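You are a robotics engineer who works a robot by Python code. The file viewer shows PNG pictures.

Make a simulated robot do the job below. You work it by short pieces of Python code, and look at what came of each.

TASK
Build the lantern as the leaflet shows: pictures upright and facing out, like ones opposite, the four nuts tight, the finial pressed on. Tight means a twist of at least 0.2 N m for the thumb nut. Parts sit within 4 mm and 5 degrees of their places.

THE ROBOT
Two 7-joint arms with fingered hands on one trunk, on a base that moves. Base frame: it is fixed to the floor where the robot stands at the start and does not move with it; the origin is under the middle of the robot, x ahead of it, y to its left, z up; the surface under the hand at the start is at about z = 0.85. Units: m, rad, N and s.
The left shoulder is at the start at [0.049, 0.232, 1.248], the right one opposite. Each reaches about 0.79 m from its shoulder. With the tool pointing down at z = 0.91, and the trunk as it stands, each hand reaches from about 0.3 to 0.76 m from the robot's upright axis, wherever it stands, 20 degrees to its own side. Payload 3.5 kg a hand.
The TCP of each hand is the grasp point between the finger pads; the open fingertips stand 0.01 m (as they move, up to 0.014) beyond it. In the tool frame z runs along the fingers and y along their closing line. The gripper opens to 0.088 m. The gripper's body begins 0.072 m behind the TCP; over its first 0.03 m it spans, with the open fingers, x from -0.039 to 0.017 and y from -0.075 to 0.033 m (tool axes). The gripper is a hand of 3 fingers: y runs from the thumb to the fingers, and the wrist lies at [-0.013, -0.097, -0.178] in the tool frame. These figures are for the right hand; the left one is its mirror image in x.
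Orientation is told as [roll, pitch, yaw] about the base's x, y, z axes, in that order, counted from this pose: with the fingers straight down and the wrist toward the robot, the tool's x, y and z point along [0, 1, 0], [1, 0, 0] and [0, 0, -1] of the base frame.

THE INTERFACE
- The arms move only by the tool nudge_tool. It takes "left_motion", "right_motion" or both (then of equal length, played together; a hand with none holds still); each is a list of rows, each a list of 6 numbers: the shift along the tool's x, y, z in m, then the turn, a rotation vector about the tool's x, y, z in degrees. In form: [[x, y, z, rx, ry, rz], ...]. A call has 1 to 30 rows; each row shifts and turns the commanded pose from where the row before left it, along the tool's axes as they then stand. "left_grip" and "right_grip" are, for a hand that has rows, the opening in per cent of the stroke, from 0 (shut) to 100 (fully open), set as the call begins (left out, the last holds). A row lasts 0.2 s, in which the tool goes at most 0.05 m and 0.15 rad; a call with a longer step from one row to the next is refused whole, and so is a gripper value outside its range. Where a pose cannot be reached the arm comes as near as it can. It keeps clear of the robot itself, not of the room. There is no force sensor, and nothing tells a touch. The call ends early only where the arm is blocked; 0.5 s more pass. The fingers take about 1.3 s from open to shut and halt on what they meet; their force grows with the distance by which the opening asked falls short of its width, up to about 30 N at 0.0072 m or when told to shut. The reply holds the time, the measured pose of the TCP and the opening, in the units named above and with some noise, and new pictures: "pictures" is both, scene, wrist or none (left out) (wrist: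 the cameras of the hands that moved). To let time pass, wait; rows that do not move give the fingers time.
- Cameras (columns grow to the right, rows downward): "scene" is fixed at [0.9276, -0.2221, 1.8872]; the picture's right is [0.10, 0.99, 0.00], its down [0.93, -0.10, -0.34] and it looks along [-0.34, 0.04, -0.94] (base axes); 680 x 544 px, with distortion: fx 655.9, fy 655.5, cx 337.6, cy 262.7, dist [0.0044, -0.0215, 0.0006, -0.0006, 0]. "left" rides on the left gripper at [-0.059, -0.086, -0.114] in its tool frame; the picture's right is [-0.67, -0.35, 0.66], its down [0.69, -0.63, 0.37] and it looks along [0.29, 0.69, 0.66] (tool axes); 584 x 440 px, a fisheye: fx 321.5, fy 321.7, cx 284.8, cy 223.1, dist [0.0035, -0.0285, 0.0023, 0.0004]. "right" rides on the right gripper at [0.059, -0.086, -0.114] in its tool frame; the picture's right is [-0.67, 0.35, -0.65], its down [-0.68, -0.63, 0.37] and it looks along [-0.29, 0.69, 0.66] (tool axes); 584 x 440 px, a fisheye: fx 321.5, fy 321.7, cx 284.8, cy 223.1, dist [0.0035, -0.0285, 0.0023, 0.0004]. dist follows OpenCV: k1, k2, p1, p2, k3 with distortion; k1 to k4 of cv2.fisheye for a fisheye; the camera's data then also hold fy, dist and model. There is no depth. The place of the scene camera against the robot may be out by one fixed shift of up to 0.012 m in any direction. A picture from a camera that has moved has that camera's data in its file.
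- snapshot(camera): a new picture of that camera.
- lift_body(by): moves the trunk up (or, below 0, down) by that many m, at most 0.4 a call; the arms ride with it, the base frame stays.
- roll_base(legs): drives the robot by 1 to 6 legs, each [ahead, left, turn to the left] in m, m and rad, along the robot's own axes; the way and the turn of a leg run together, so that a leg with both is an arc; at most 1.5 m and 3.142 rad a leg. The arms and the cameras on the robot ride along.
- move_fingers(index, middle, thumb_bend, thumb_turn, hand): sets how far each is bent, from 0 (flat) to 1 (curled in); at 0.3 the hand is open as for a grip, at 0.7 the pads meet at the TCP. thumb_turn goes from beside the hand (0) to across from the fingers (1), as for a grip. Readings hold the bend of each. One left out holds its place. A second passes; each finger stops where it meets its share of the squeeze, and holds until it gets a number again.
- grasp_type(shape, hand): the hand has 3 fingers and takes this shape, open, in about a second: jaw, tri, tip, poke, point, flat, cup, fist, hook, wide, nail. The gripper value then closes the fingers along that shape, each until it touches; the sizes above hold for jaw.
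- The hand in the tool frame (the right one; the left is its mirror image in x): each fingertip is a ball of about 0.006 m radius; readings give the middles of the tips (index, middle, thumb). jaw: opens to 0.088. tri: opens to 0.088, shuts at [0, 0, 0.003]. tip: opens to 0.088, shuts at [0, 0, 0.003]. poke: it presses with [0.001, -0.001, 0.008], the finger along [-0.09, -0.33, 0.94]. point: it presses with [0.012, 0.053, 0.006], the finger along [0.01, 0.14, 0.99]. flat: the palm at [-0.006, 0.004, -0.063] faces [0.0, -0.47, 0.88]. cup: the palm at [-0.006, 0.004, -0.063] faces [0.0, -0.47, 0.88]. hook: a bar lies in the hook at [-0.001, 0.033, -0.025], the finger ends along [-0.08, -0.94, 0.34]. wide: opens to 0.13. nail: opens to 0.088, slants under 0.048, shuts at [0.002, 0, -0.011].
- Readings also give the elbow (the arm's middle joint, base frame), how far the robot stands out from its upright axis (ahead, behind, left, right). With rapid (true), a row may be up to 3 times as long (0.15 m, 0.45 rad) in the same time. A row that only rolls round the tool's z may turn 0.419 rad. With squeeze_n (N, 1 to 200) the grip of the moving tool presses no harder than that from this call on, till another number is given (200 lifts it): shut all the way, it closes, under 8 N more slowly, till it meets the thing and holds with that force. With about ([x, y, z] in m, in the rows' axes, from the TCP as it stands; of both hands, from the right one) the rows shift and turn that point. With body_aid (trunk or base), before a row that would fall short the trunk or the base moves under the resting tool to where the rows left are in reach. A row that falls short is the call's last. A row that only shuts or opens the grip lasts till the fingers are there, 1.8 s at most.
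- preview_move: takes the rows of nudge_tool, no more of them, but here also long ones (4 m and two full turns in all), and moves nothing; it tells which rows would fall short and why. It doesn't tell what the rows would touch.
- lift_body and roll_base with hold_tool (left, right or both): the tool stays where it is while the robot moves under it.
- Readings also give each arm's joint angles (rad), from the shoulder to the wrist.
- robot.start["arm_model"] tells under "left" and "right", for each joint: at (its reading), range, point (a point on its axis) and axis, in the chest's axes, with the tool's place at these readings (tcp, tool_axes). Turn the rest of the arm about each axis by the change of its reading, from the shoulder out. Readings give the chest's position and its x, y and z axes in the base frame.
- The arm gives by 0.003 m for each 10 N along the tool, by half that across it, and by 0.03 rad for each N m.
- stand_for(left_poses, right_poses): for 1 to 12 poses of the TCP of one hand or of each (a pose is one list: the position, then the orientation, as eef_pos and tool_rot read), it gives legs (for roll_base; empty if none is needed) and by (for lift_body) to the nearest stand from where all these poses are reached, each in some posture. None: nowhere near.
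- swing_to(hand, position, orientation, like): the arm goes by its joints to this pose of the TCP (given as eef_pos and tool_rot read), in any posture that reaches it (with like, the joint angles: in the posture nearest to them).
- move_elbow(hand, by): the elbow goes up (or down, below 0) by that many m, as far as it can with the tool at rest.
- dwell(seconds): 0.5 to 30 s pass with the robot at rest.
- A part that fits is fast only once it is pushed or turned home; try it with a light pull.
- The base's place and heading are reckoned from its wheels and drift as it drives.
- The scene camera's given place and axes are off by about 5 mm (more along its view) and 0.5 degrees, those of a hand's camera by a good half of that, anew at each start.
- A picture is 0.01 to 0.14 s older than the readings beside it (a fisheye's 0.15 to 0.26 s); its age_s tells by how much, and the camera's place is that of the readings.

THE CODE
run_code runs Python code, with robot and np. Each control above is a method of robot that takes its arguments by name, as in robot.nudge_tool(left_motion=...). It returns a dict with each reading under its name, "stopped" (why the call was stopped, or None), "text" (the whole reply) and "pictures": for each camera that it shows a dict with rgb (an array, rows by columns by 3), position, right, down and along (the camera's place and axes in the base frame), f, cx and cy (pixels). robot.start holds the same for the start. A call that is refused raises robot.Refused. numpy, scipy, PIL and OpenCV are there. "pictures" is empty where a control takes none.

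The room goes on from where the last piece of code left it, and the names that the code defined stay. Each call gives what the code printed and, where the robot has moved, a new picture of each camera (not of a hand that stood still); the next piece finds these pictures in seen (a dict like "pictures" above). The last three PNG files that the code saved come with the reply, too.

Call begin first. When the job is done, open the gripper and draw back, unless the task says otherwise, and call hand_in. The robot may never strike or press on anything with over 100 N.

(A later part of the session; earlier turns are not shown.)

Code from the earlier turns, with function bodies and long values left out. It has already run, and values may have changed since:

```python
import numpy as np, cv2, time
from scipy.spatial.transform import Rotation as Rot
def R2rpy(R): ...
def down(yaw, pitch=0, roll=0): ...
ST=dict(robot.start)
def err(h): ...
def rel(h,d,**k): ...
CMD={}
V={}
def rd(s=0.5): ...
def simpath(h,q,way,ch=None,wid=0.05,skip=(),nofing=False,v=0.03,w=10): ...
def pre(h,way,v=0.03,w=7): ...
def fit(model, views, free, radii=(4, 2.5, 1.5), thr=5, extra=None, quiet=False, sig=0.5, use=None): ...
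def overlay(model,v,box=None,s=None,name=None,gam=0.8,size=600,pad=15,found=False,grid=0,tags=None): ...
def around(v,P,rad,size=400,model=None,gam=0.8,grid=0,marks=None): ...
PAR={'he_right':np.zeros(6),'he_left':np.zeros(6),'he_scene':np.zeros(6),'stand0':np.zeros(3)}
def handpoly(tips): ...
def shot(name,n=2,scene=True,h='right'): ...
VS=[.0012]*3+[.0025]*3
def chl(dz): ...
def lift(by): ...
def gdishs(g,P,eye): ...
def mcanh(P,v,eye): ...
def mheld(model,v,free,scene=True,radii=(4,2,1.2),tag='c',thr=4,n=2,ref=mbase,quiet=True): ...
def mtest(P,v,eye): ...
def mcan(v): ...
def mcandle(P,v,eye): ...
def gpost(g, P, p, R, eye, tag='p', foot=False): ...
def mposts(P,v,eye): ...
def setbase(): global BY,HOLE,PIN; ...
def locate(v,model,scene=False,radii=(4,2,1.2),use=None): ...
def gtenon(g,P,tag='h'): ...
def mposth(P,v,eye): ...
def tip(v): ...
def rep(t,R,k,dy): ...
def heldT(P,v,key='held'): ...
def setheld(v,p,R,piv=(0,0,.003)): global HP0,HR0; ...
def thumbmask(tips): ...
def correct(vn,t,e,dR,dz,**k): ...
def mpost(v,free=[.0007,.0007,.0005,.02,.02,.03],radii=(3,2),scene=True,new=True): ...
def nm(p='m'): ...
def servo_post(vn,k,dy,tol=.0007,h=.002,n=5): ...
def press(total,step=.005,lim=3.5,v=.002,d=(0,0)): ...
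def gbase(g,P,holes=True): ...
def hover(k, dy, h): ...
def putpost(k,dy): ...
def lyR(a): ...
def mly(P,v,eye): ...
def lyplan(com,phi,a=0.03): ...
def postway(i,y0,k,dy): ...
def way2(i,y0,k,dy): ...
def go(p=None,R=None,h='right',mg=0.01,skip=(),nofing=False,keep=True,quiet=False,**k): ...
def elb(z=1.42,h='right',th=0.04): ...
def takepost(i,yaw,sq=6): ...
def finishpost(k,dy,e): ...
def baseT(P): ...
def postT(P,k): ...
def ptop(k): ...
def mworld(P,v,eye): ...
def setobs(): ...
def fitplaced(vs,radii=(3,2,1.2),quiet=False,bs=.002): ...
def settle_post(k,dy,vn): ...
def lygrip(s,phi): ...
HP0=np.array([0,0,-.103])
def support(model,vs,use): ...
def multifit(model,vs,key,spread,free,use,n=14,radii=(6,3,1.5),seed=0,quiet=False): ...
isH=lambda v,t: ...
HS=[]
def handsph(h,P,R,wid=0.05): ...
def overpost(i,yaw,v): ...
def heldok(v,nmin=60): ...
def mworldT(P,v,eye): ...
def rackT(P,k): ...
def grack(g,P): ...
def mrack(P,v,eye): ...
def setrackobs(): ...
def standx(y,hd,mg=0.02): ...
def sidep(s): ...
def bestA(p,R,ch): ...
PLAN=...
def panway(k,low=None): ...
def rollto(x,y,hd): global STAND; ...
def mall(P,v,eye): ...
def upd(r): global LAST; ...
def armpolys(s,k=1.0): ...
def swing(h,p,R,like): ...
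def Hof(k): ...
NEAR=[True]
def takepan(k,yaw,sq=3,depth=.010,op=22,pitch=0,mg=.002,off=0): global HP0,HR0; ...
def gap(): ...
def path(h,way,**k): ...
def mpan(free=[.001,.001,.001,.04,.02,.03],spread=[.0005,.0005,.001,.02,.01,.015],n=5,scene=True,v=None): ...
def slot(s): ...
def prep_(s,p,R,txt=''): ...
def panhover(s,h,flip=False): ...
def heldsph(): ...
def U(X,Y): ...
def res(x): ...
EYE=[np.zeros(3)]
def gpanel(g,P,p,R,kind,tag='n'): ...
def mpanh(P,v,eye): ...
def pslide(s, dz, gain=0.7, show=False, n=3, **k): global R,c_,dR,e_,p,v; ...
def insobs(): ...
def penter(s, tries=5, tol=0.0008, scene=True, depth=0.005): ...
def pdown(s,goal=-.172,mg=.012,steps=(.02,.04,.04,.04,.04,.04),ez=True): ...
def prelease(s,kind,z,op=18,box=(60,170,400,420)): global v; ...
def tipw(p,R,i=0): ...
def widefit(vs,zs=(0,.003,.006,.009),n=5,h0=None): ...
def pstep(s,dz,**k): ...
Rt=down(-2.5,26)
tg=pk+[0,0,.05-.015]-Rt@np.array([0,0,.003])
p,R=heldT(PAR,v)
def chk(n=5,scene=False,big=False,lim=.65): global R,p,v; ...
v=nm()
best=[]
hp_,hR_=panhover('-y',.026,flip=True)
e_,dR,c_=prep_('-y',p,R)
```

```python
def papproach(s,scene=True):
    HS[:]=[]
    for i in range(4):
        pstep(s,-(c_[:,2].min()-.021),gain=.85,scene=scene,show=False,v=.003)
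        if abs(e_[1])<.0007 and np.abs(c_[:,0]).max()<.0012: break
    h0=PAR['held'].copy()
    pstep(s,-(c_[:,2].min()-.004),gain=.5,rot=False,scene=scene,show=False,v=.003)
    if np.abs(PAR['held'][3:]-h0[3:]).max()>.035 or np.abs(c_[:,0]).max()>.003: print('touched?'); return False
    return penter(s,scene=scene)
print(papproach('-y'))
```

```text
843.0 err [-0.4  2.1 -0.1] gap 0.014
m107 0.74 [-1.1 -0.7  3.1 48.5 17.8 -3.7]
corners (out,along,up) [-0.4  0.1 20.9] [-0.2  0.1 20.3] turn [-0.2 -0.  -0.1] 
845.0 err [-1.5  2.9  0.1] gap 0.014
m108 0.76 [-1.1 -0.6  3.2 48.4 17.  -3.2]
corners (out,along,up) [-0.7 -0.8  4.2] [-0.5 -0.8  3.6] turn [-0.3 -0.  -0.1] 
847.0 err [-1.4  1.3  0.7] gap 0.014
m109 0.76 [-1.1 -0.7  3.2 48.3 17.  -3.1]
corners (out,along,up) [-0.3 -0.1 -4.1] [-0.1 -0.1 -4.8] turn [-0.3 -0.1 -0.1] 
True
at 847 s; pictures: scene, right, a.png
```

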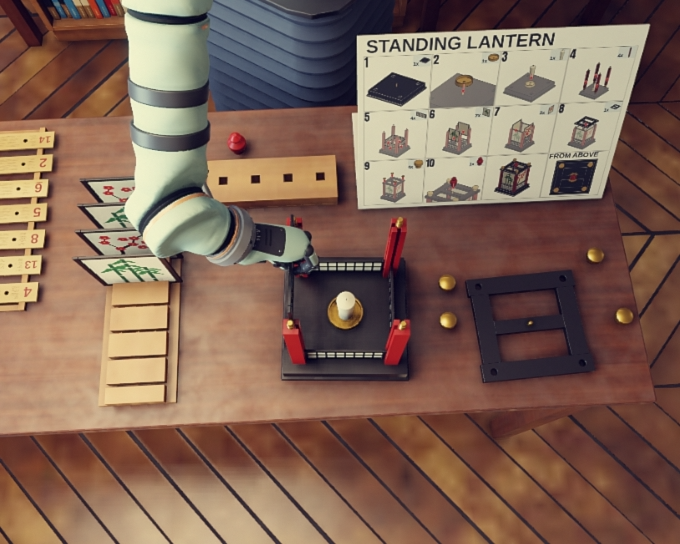

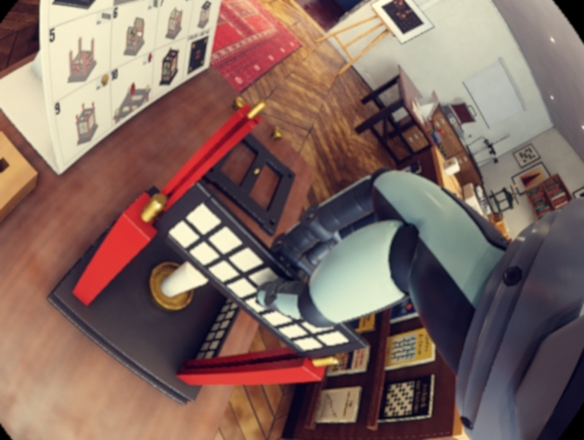

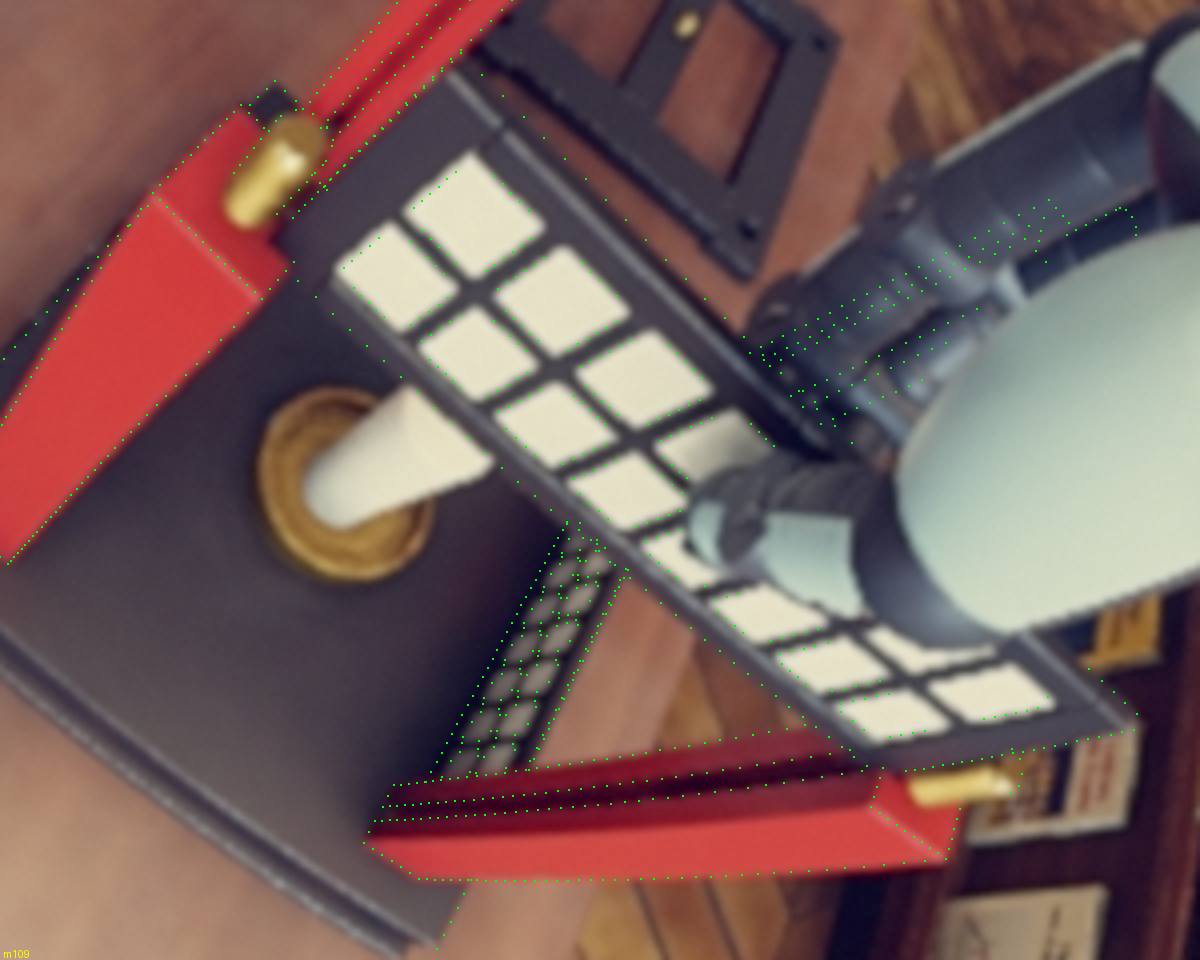

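```python
pre('right',[(CMD['right'][0]-[0,0,.175],CMD['right'][1])])
ok=pdown('-y',goal=-.18,ez=False); print(ST['right_joint angles'],ST['right_elbow'])
```

```text
every row is in reach
m110 848.9 err [-1.3  2.1  1.5] 0.75 [-0.6 -0.6  2.9 44.2 -0.5 25.7] top [-1.1 -0.7 20.5]
corners (out,along,up) [ -2.8  -0.  -25.4] [  0.9  -0.1 -23.5] turn [ 0.9 -0.1 -1.7] 
m111 851.1 err [-0.6  2.   1. ] 0.79 [-0.6 -0.4  3.6 46.5 54.7 10.9] top [ -0.1   1.1 -19.7]
corners (out,along,up) [ -0.9  -0.4 -62.4] [  0.9  -0.5 -66.8] turn [-2.  -0.1 -0.8] 
m112 853.3 err [-0.6  1.3  0.7] 0.75 [-0.6 -0.5  3.4 44.2 40.2 12.3] top [  0.6  -0.8 -59.2]
corners (out,along,up) [  -0.3   -1.7 -102.9] [   1.7   -1.8 -105.5] turn [-1.2 -0.2 -0.9] 
m113 855.6 err [0.9 0.9 1.4] 0.71 [-0.8 -0.6  3.5 36.6 12.9  3.6] top [  0.1   1.  -99.1]
corners (out,along,up) [  -0.5    1.3 -144.4] [   0.2    1.3 -143.7] turn [ 0.3  0.3 -0.3] 
m114 857.6 err [-1.2  1.2  1.3] 0.71 [-0.9 -0.4  3.4 37.2 -3.  -0.8] top [   0.    -1.1 -135.4]
corners (out,along,up) [  -0.1   -0.2 -181.6] [  -0.3   -0.2 -179.2] turn [1.1 0.3 0.1] 
bottom at -180.4 (0.02, 'fing', 'candle')
[1.47, 0.768, 2.562, 1.506, 1.381, 1.789, -0.049] [0.495, -0.1827, 1.2839]
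at 858 s; pictures: scene, right
```

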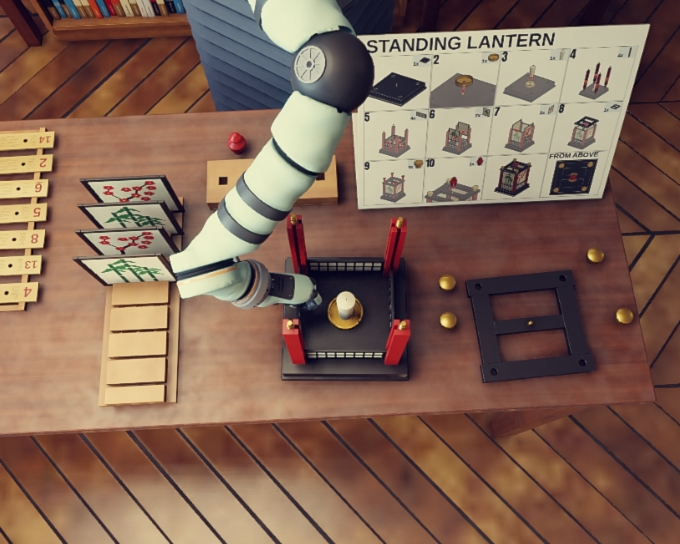

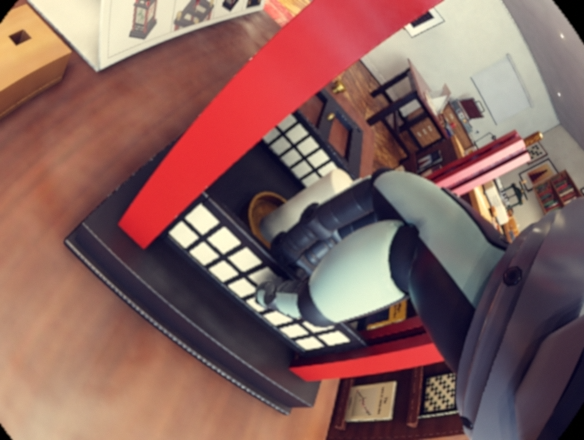

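```python
prelease('-y','L',0.,op=16,box=(100,150,420,420))
rel('right',(0,0,.06),v=.012,quiet=True); rel('right',(0,0,.07),v=.02,quiet=True); elb(1.40); rel('right',(0,0,.09),v=.02,quiet=True)
v=nm(); shot(v,2); V[v]['polys']=handpoly(V[v]['tips']); fit(mpanh,[v],{'v_'+v:VS},quiet=True)
fitplaced([v,v+'s'],radii=(5,3,2,1.2)); insobs()
print(ST['right_joint angles'],err('right'))
```

```text
r at [ 0.6474 -0.249   0.9339] [-1.6 -3.  83.6] err [-1.4  1.3  1.5] [-0.3  0.1 -0.2] w 0.0121 t 858.8
base [ 656.8482 -178.5503] -5.72
++ foot [0.5 0.2 0.7] top [-0.3  0.5  0.7] yaw 0.1
+- foot [ 0.4 -0.2  1. ] top [-0.  -0.1  1. ] yaw 0.3
-+ foot [ 0.2 -0.3  1.8] top [-0.1 -0.1  1.8] yaw -0.6
-- foot [ 0.3 -0.3  1.4] top [-0.5 -0.2  1.4] yaw 0.2
[2.061, 0.796, 2.155, 1.681, 0.925, 1.902, 0.093] (array([-2.7051,  1.8499,  0.4128]), array([-0.1104,  0.1377, -0.1554]))
at 866 s; pictures: scene, right, a.png
```

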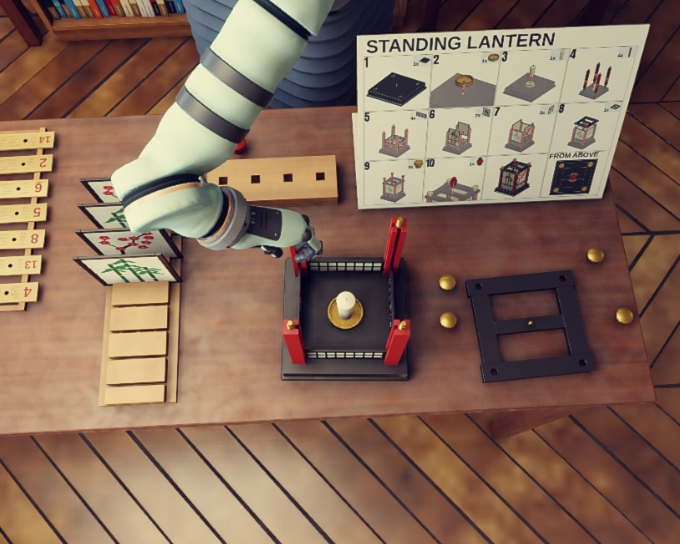

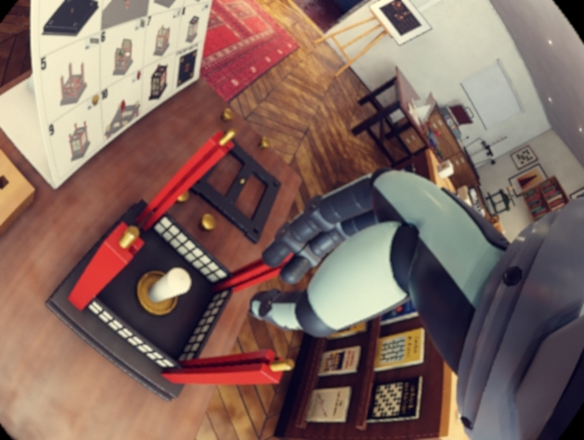

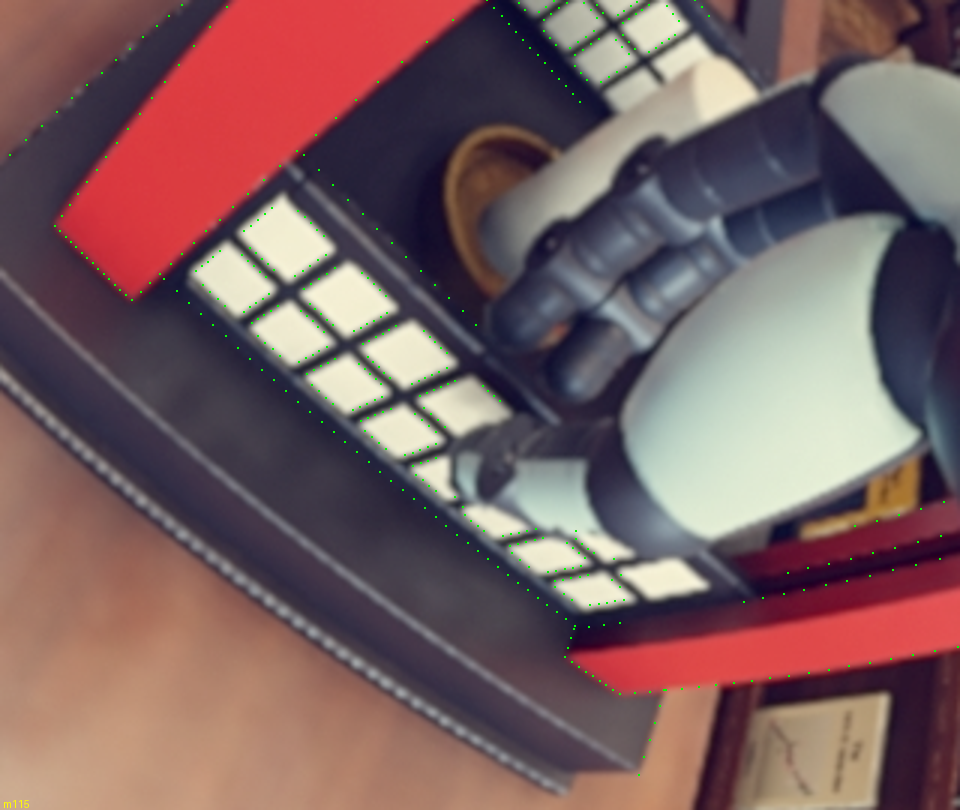

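```python
PLAN['N2']=(-2.5,'-x',180); 
def picway(k,y0,s,y1):
    y1+=BY; pk,Rk=rackT(PAR,k); g_=pk+Rk@np.array([0,0,.139-.017]); d=sidep(s).copy(); d[2]=1.245; lo=d.copy(); lo[2]=1.058
    return [(np.r_[g_[:2],1.12],down(y0)),(g_,down(y0)),(np.r_[g_[:2],1.16],down(y0)),(np.array([.6,-.40,1.245]),down((y0+y1)/2)),(d,down(y1)),(lo,down(y1))]
q_=np.array(ST['right_joint angles'])
for dz in (0,.05):
    way=[(np.array([.62,-.38,1.17]),down(40))]+picway('N0',-2.5,'+x',0)
    for i in (3,4,6,7): print(dz,i,simpath('right',q_,way[:i],wid=.018,skip=('kN0',),ch=chl(dz)))
```

```text
0 3 {'mm': 0.12, 'm6': 1.9, 'n6': 1.61, 'cl': (0.009, 'thumb', 'kN1'), 'ez': 1.28, 'qend': array([1.36, 1.  , 2.45, 2.03, 1.96, 1.61, 0.64])}
0 4 {'mm': 0.12, 'm6': 1.9, 'n6': 1.61, 'cl': (0.009, 'thumb', 'kN1'), 'ez': 1.28, 'qend': array([1.73, 0.95, 1.78, 2.13, 1.42, 1.82, 0.78])}
0 6 {'mm': 0.12, 'm6': 1.9, 'n6': 1.61, 'cl': (0.009, 'thumb', 'kN1'), 'ez': 1.28, 'qend': array([1.51, 0.28, 1.35, 1.61, 1.38, 1.83, 2.13])}
0 7 {'mm': 0.12, 'm6': 1.9, 'n6': 1.57, 'cl': (-0.003, 'upper', 'leaf'), 'ez': 1.15, 'qend': array([1.13, 0.09, 1.46, 1.69, 1.83, 1.57, 2.32])}
0.05 3 {'mm': 0.04, 'm6': 1.88, 'n6': 1.57, 'cl': (0.009, 'thumb', 'kN1'), 'ez': 1.24, 'qend': array([1.08, 0.78, 2.52, 1.95, 2.13, 1.73, 0.78])}
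0.05 4 {'mm': 0.04, 'm6': 2.02, 'n6': 1.57, 'cl': (0.009, 'thumb', 'kN1'), 'ez': 1.24, 'qend': array([1.42, 0.89, 1.95, 2.14, 1.54, 2.02, 0.73])}
0.05 6 {'mm': 0.04, 'm6': 2.03, 'n6': 1.57, 'cl': (0.009, 'thumb', 'kN1'), 'ez': 1.24, 'qend': array([1.33, 0.24, 1.31, 1.67, 1.51, 1.87, 2.15])}
0.05 7 {'mm': 0.04, 'm6': 2.03, 'n6': 1.52, 'cl': (-0.002, 'upper', 'leaf'), 'ez': 1.16, 'qend': array([0.97, 0.06, 1.4 , 1.64, 1.97, 1.52, 2.44])}
at 866 s; pictures: none, as the robot has not moved
```

```python
go([.62,-.38,1.17],down(40),grip=18); pk,Rk=rackT(PAR,'N0'); go(np.r_[pk[:2],1.10],down(-2.5),keep=False)
takepan('N0',-2.5,sq=5,depth=.02,op=18,pitch=1.5)
rel('right',(0,0,.01),v=.003,quiet=True); chk(scene=True,lim=.5)
p,R=heldT(PAR,v); print(p,np.degrees(Rot.from_matrix(R).as_rotvec()),PAR['kN0'])
a=overlay(mpanh,v,box=(85,125,425,405),s=3.2,name='a.png')
```

```text
r at [ 0.6178 -0.3789  1.1722] [-0.1  0.2 39.7] err [-2.2  1.1  2.2] w 0.014 q [2.  0.8 1.8 2.  1.1 1.9 0.4] elz 1.43 (9, '', '')
r at [ 0.5647 -0.5004  1.1021] [ 0.2  0.5 -2.8] err [-1.5  2.2  2.1] w 0.014 q [1.6 1.  2.  2.2 1.6 1.8 0.7] elz 1.35 (0.167, 'palm', 'kN0')
r at [ 0.5645 -0.5016  1.0141] [-0.2  1.8 -2.7] err [-5.   1.2  1.7] w 0.014 q [1.4 1.  2.3 2.1 1.8 1.7 0.7] elz 1.3 (0.086, 'palm', 'kN1')
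m117 seen-cmd [-4.1  0.5  1. ] [-0.29  0.32 -0.22] fit 630 0.38
r at [ 0.5708 -0.5018  0.9779] [-0.   1.9 -2.8] err [-2.   1.4  1.3] w 0.014 q [1.4 1.  2.4 2.  1.9 1.6 0.7] elz 1.28 (0.054, 'palm', 'kN1')
m118 seen-cmd [-2.7  1.3  2.1] [-0.22  0.38 -0.13] fit 545 0.29
off [0.6 0.9 1.3]
m118 seen-cmd [-2.8  0.4  2. ] [-0.24  0.37 -0.15] fit 523 0.3
off [ 0.  -0.7  0.1]
r at [ 0.5688 -0.5022  0.9774] [ 0.   1.8 -2.8] err [-3.5  1.7  1.8] [ 0.   0.3 -0.3] w 0.0 t 876.2
0.0 [[0.007, 0.006, 0.0033], [-0.0071, 0.0063, 0.0049], [0.0, -0.0062, 0.0028]]
m119 878.9 0.79 [ 0.8  0.1  2.3 -1.1 -1.8  6.7] tips y [0.006, 0.0063, -0.0062]
[ 0.5664 -0.5017  0.868 ] [ 0.0824  1.3996 -2.9595] [ 0.5662 -0.5026  0.8555 -0.0463  0.0269]
at 879 s; pictures: scene, right, a.png
```

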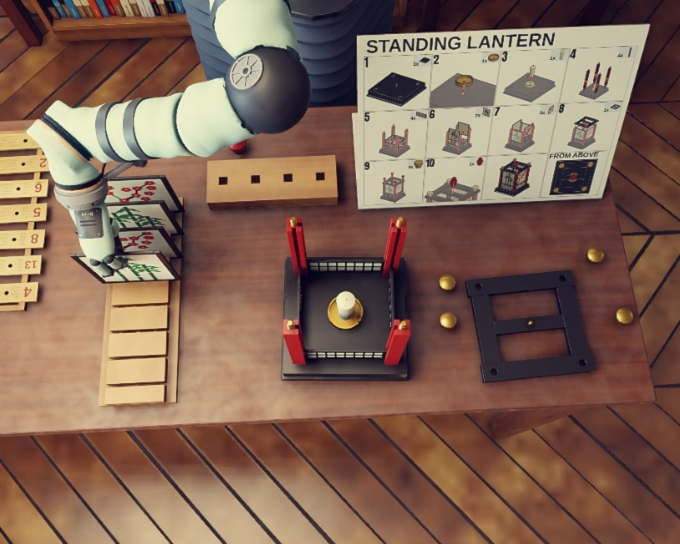

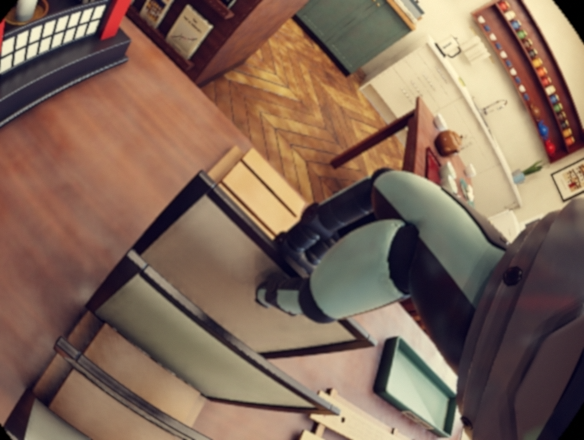

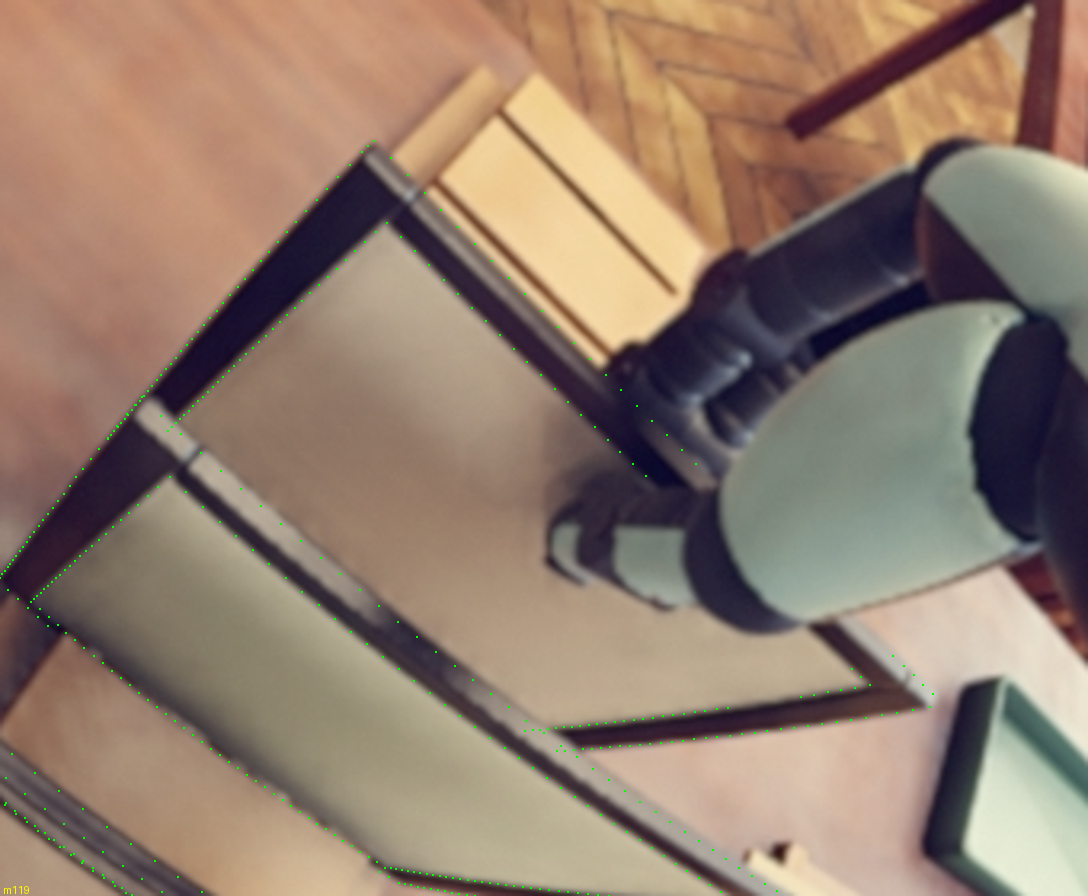

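```python
rel('right',(0,0,.025),v=.004,quiet=True); chk(scene=True,big=True,lim=.5)
rel('right',(.015,0,.06),v=.012,quiet=True); rel('right',(.01,0,.08),v=.015,quiet=True); chk(scene=True,big=True,lim=.5)
a=overlay(mpanh,v,box=(65,125,425,425),s=3,name='a.png')
```

```text
m120 881.0 0.8 [ 1.   0.2  2.4 12.3  0.1 47.5] tips y [0.0081, 0.0063, -0.0062]
m121 884.8 0.8 [ 0.8 -0.1  1.8 56.7  8.6 42.8] tips y [0.0063, 0.0063, -0.0069]
at 885 s; pictures: scene, right, a.png
```

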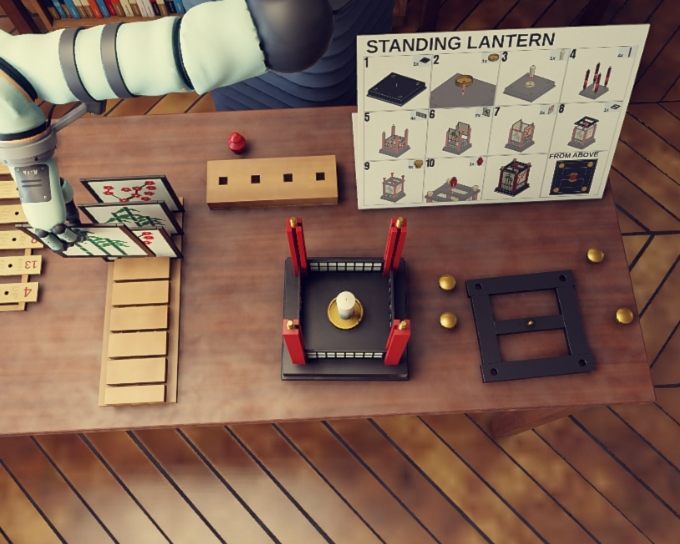

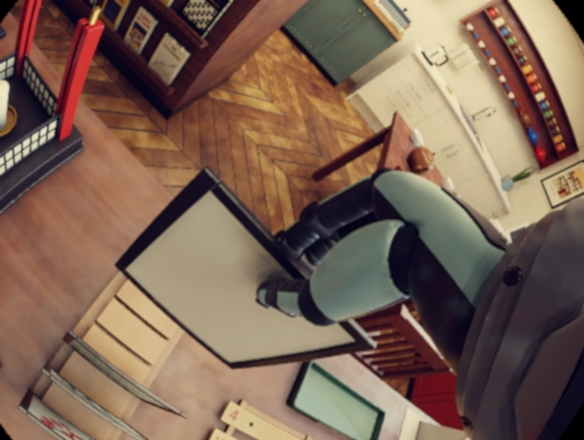

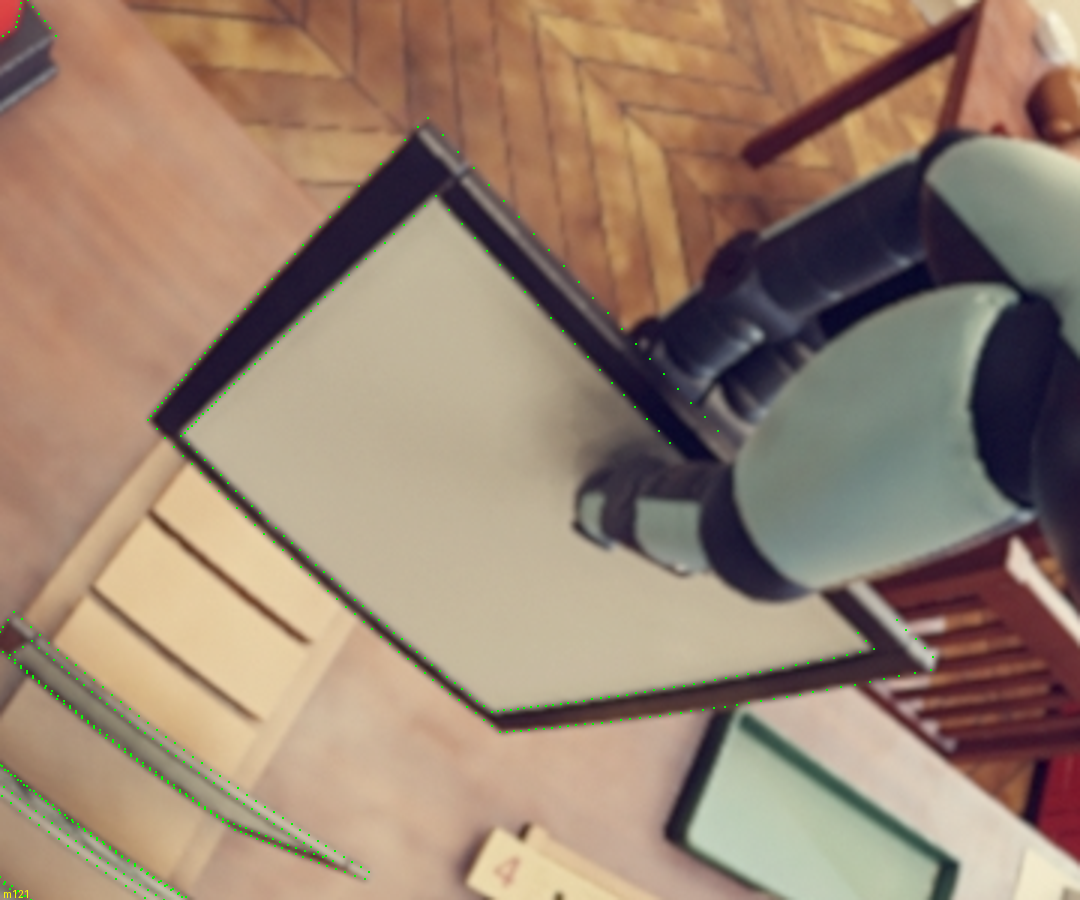

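```python
PAR['pw']=np.array([.0085,.007,.007,.0005,.0014])  # stile, bottom rail, top rail, half paper, half thickness
_gpL=gpanel
def gpanel(g,P,p,R,kind,tag='n'):
    if kind=='L' or tag not in('h','s'): return _gpL(g,P,p,R,kind,tag)
    hw,_,_,H,_,_=P['nd']; sw,r0,r1,hp,ht=P['pw']; g.at(p,R); g.occ((0,0,H/2),(.0004,hw,H/2)); g.box((0,0,H/2),(ht,hw,H/2),tag+'o',occ=False,sil=True)
    e=R.T@(EYE[0]-p); s=np.sign(e[0]); y0,y1,z0,z1=-hw+sw,hw-sw,r0,H-r1
    xa=ht if e[1]<y0 else hp; xb=ht if e[1]>y1 else hp; xc=ht if e[2]<z0 else hp; xd=ht if e[2]>z1 else hp
    g.seg((s*xa,y0,z0+.003),(s*xa,y0,z1-.004),(s,0,0),tag=tag+'i'); g.seg((s*xb,y1,z0+.003),(s*xb,y1,z1-.004),(s,0,0),tag=tag+'i')
    g.seg((s*xc,y0+.003,z0),(s*xc,y1-.003,z0),(s,0,0),tag=tag+'i'); g.seg((s*xd,y0+.003,z1),(s*xd,y1-.003,z1),(s,0,0),tag=tag+'i')
    return g
fit(mpanh,[v,v+'s'],{'held':[.002]*3+[.05]*3,'pw':[.001,.001,.001,.0003,.0003],'nd':[.0001,0,0,.001,0,0],'v_'+v:VS},radii=(2.5,1.5,1.2),thr=4)
print(support(mpanh,[v],isH),support(mpanh,[v+'s'],isH))
a=overlay(mpanh,v,box=(95,145,395,385),s=4,name='a.png')
p,R=heldT(PAR,v); a=around(v+'s',p+[0,0,.07],.1,size=800,model=mpanh); a.save('b.png')
```

```text
held [ 0.5  0.   1.6 59.2 10.  40.8] +- [0.1 0.1 0.3 1.5 1.7 1.7]
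pw [8.4 6.5 7.1 0.5 1.2] +- [0.1 0.6 0.3 0.2 0.1]
nd [ 64.2   1.4  50.  138.9   9.    7. ] +- [0.1 0.  0.  0.3 0.  0. ]
v_m121 [-0.5 -2.   2.   3.3 -2.8 -0.7] 
{'m121': (1185, 0.28), 'm121s': (1306, 0.27)}
0.9176952240014952 0.7582414152874979
at 885 s; pictures: a.png, b.png
```

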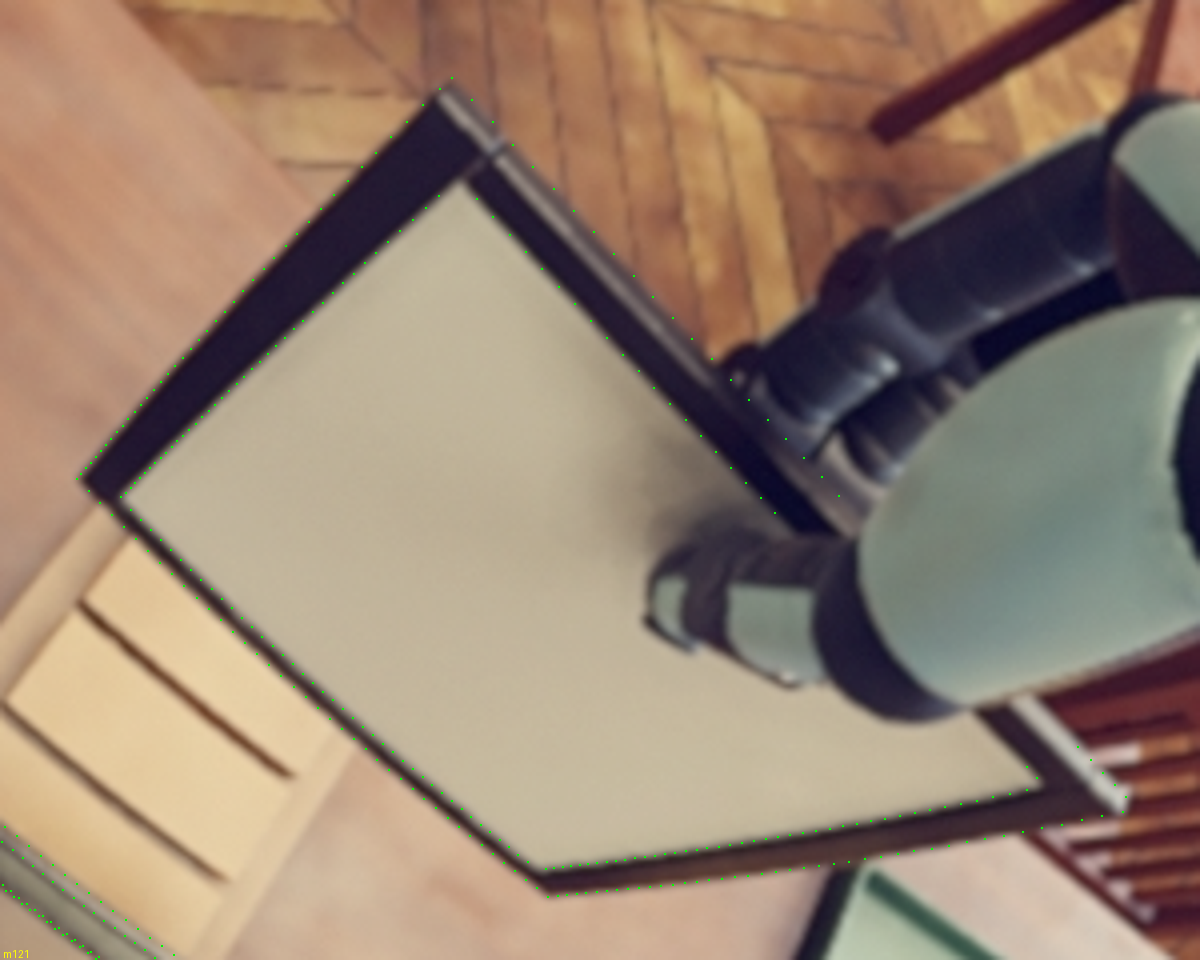

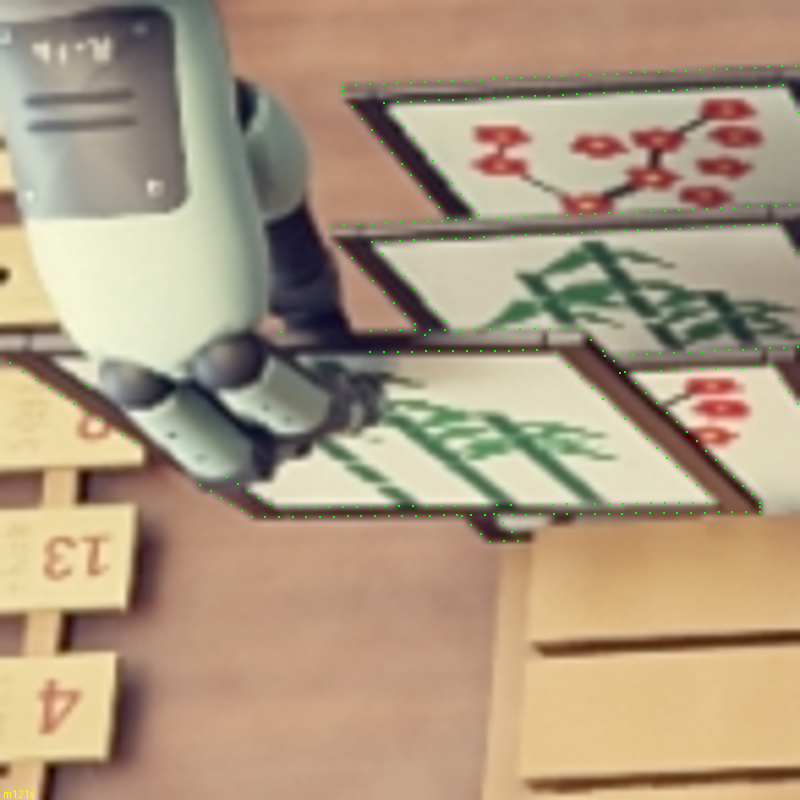

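```python
PAR['nd']=np.array([.064,.0014,.05,.139,.009,.007]); PAR['pw']=np.array([.0083,.0068,.007,.0005,.0013])
NEAR[0]=False; heldsph(); lift(.04)
hp_,hR_=panhover('+x',.04); print(hp_,np.degrees(R2rpy(hR_)))
go(np.array([.63,-.46,1.25]),down(-4),v=.02); elb(1.52)
go(np.r_[hp_[:2],1.25],hR_,v=.02); elb(1.52)
chk(scene=True); hp_,hR_=panhover('+x',.028); go(hp_,hR_,v=.006,mg=.003,w=1)
chk(scene=True); e_,dR,c_=prep_('+x',p,R)
a=overlay(mpanh,v,box=(65,145,405,425),s=3.2,name='a.png')
```

```text
lift None {} [-0.0136, -0.2193, 1.3192]
[ 0.7262 -0.1859  1.2365] [-0.8877 -3.0543 -3.2146]
r at [ 0.6279 -0.4576  1.2519] [-0.3  0.2 -4.1] err [-2.1  2.4  1.9] w 0.0 q [1.6 0.8 1.6 2.  1.4 1.9 1.1] elz 1.39 (0.16, 'held', 'kN1')
r at [ 0.7251 -0.1826  1.2501] [-1.  -2.9 -3.4] err [-1.1  3.3  0.1] w 0.0 q [1.9 0.2 1.9 1.7 1.4 1.1 2.2] elz 1.42 (0.039, 'held', 'P++')
m122 895.9 0.85 [-0.3 -0.2  1.4 44.   3.6 47. ] tips y [0.0077, 0.0052, -0.0062]
r at [ 0.7258 -0.1834  1.2265] [-0.8 -1.9 -3. ] err [-0.7  1.7  2.3] w 0.0 q [2.2 0.4 2.3 1.7 1.3 0.6 2.3] elz 1.5 (0.015, 'held', 'P+-')
m123 897.8 0.86 [-0.1  0.1  2.1 55.  13.6 13.3] tips y [0.0058, 0.0052, -0.0062]
corners (out,along,up) [-1.2  2.5 30. ] [-5.2  2.4 30.3] turn [0.1 0.7 1.8]
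at 898 s; pictures: scene, right, left, a.png
```

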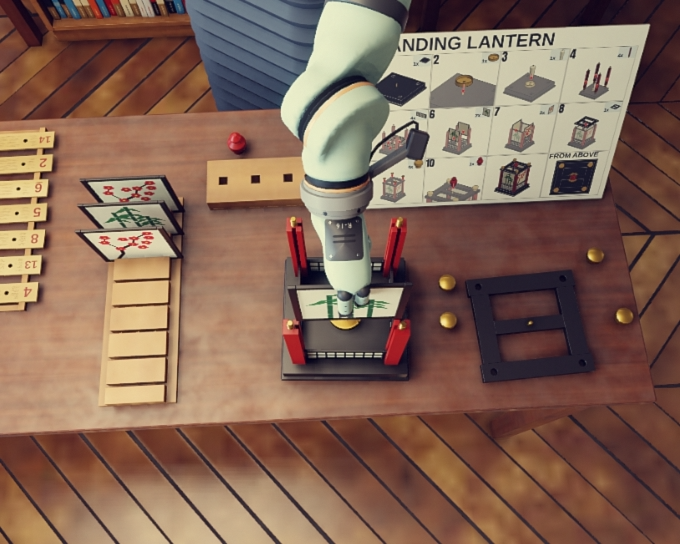

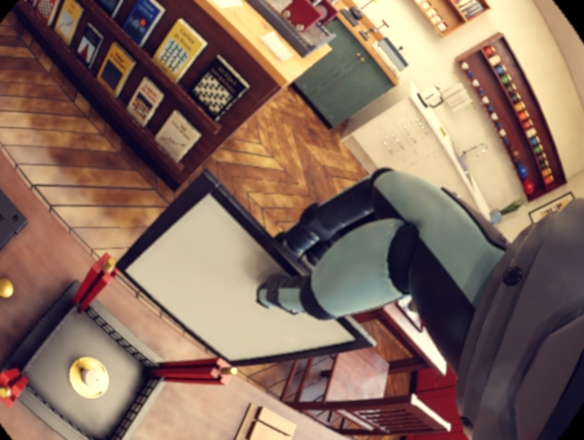

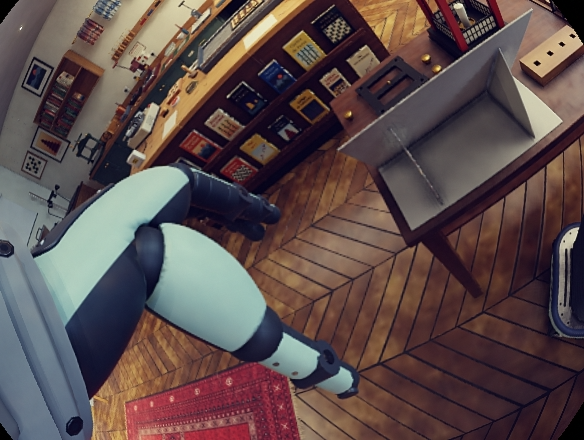

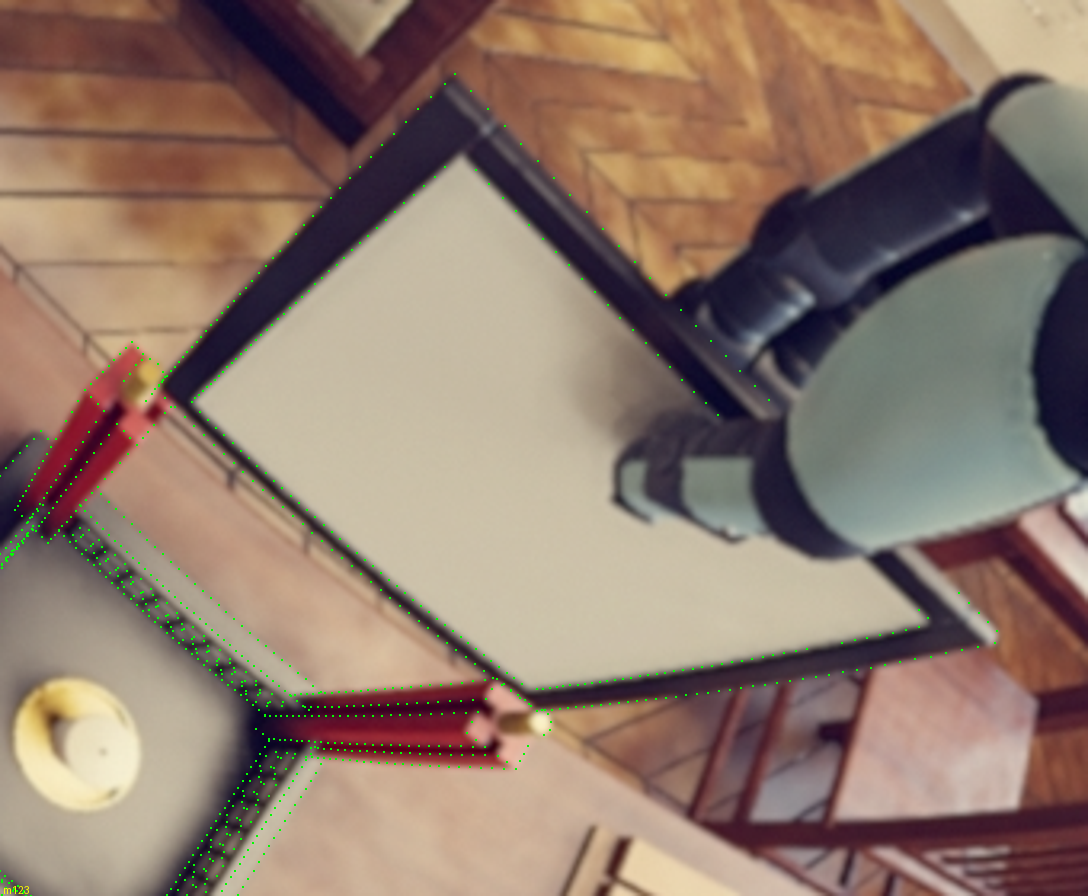

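```python
print(papproach('+x')); print(ST['right_fingertips'])
```

```text
899.5 err [-1.3  1.9  2.2] gap 0.0119
m124 0.86 [ 0.3 -0.2  1.8 68.2 12.2 50. ]
corners (out,along,up) [-4.9  1.1 20.5] [-0.6  1.1 20.5] turn [-0.   0.7 -1.9] 
900.9 err [-0.5  3.3  1.4] gap 0.0127
m125 0.87 [ 0.1 -0.6  1.7 60.4 12.7 42.8]
corners (out,along,up) [ 0.2  0.6 21.2] [-0.5  0.6 20.9] turn [-0.1 -0.3  0.3] 
902.8 err [-2.7  1.7  2.4] gap 0.0127
m126 0.85 [ 0.1 -0.4  2.1 59.8 12.8 40.6]
corners (out,along,up) [ 0.2 -0.2  4.3] [-0.8 -0.2  4. ] turn [-0.1 -0.3  0.4] 
904.6 err [-0.4  0.8  2. ] gap 0.0127
m127 0.84 [ 0.1 -0.5  1.9 63.  12.3 39.4]
corners (out,along,up) [ 0.6 -0.6 -5.2] [-0.4 -0.6 -5.6] turn [-0.2 -0.1  0.5] 
True
[[0.007, 0.0057, 0.0039], [-0.0069, 0.0048, 0.005], [0.0007, -0.0075, 0.0036]]
at 905 s; pictures: scene, right, a.png
```

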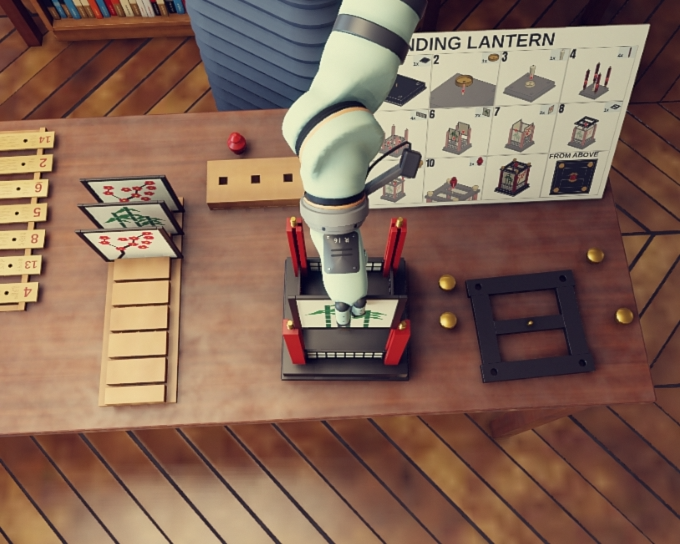

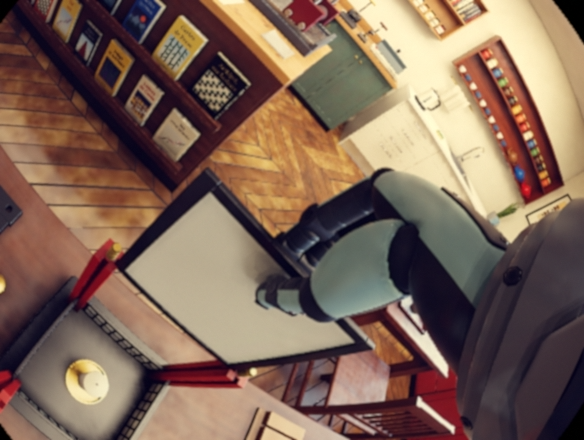

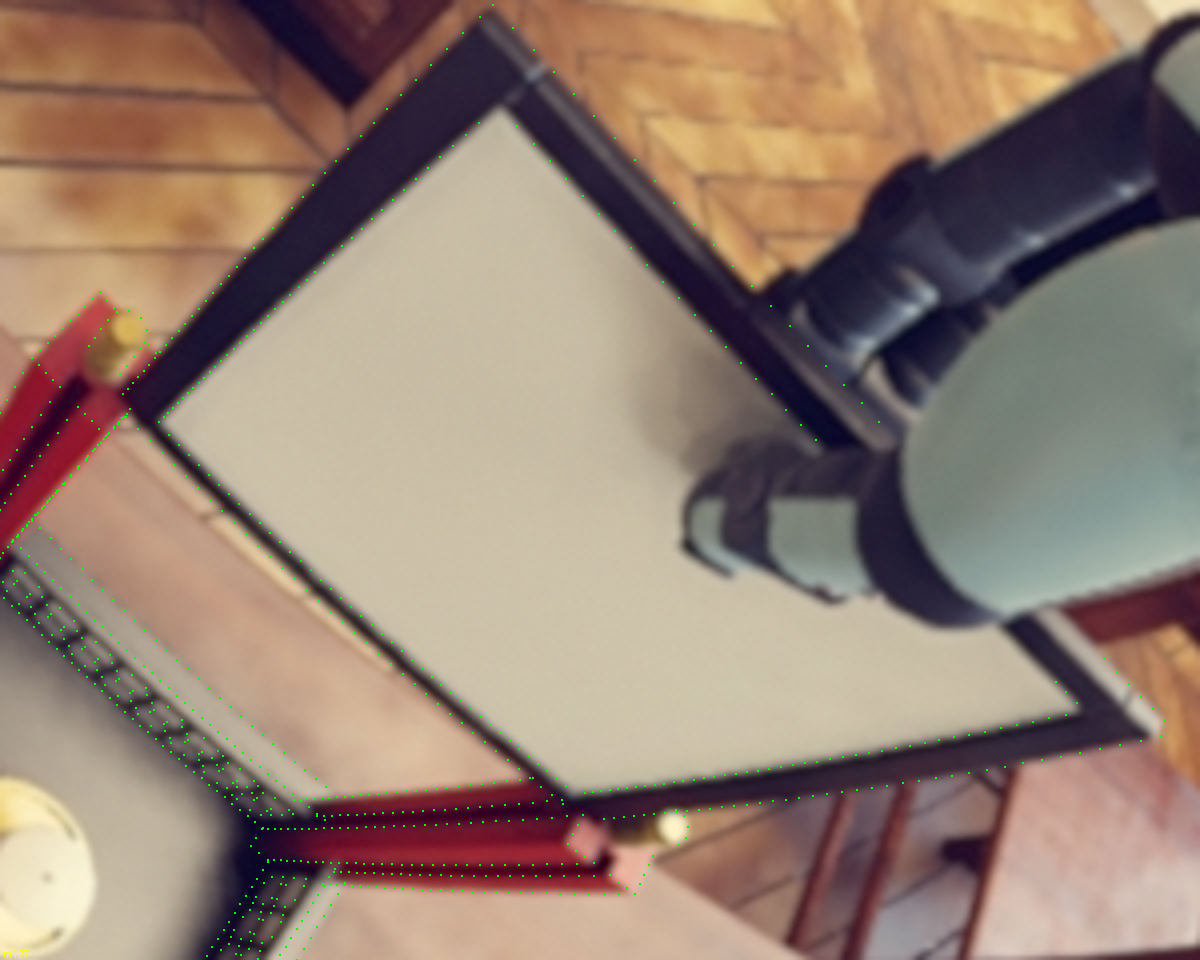

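```python
ok=pdown('+x',goal=-.137,steps=(.015,.03,.04,.04,.03)); print(ST['right_joint angles'],ST['right_elbow'])
```

```text
m128 906.2 err [-2.1  0.8  2.6] 0.86 [ 0.2 -0.4  2.2 59.9 11.2 42.2] top [ -0.1   0.2 114.1]
corners (out,along,up) [  0.9  -0.4 -19.6] [  0.1  -0.4 -20.1] turn [-0.2 -0.3  0.3] 
m129 907.9 err [-1.1  1.5  2.6] 0.87 [ 0.2 -0.4  2.2 61.4 12.  43.2] top [ 0.2 -0.1 83.9]
corners (out,along,up) [  0.8  -0.6 -49.9] [  0.3  -0.6 -50.3] turn [-0.2 -0.1  0.2] 
m130 910.0 err [-1.8  1.7  1. ] 0.87 [ 0.2 -0.4  2.1 53.4 12.2 46.9] top [-1.1 -0.2 43.4]
corners (out,along,up) [  0.5  -0.6 -90.4] [  0.3  -0.6 -90.7] turn [-0.1 -0.6  0.1] 
m131 912.2 err [-1.6  2.2  1.6] 0.85 [ 0.1 -0.2  2.4 58.7 11.  45.6] top [ 0.9 -0.1  2. ]
corners (out,along,up) [   1.5    0.1 -132.1] [   1.     0.1 -131.9] turn [ 0.1 -0.2  0.2] 
m132 913.3 err [-1.7  1.2 -0.1] 0.8 [ 0.3 -0.1  2.5 59.6  8.8 45.3] top [ 0.4  1.1 -3.4]
corners (out,along,up) [   0.9    0.4 -137.1] [   0.5    0.4 -137.8] turn [-0.3 -0.1  0.2] 
bottom at -137.4 (0.045, 'fing', 'P+-')
[1.599, 0.202, 2.206, 1.672, 1.97, 0.812, 2.009] [0.3838, -0.0568, 1.327]
at 913 s; pictures: scene, right
```

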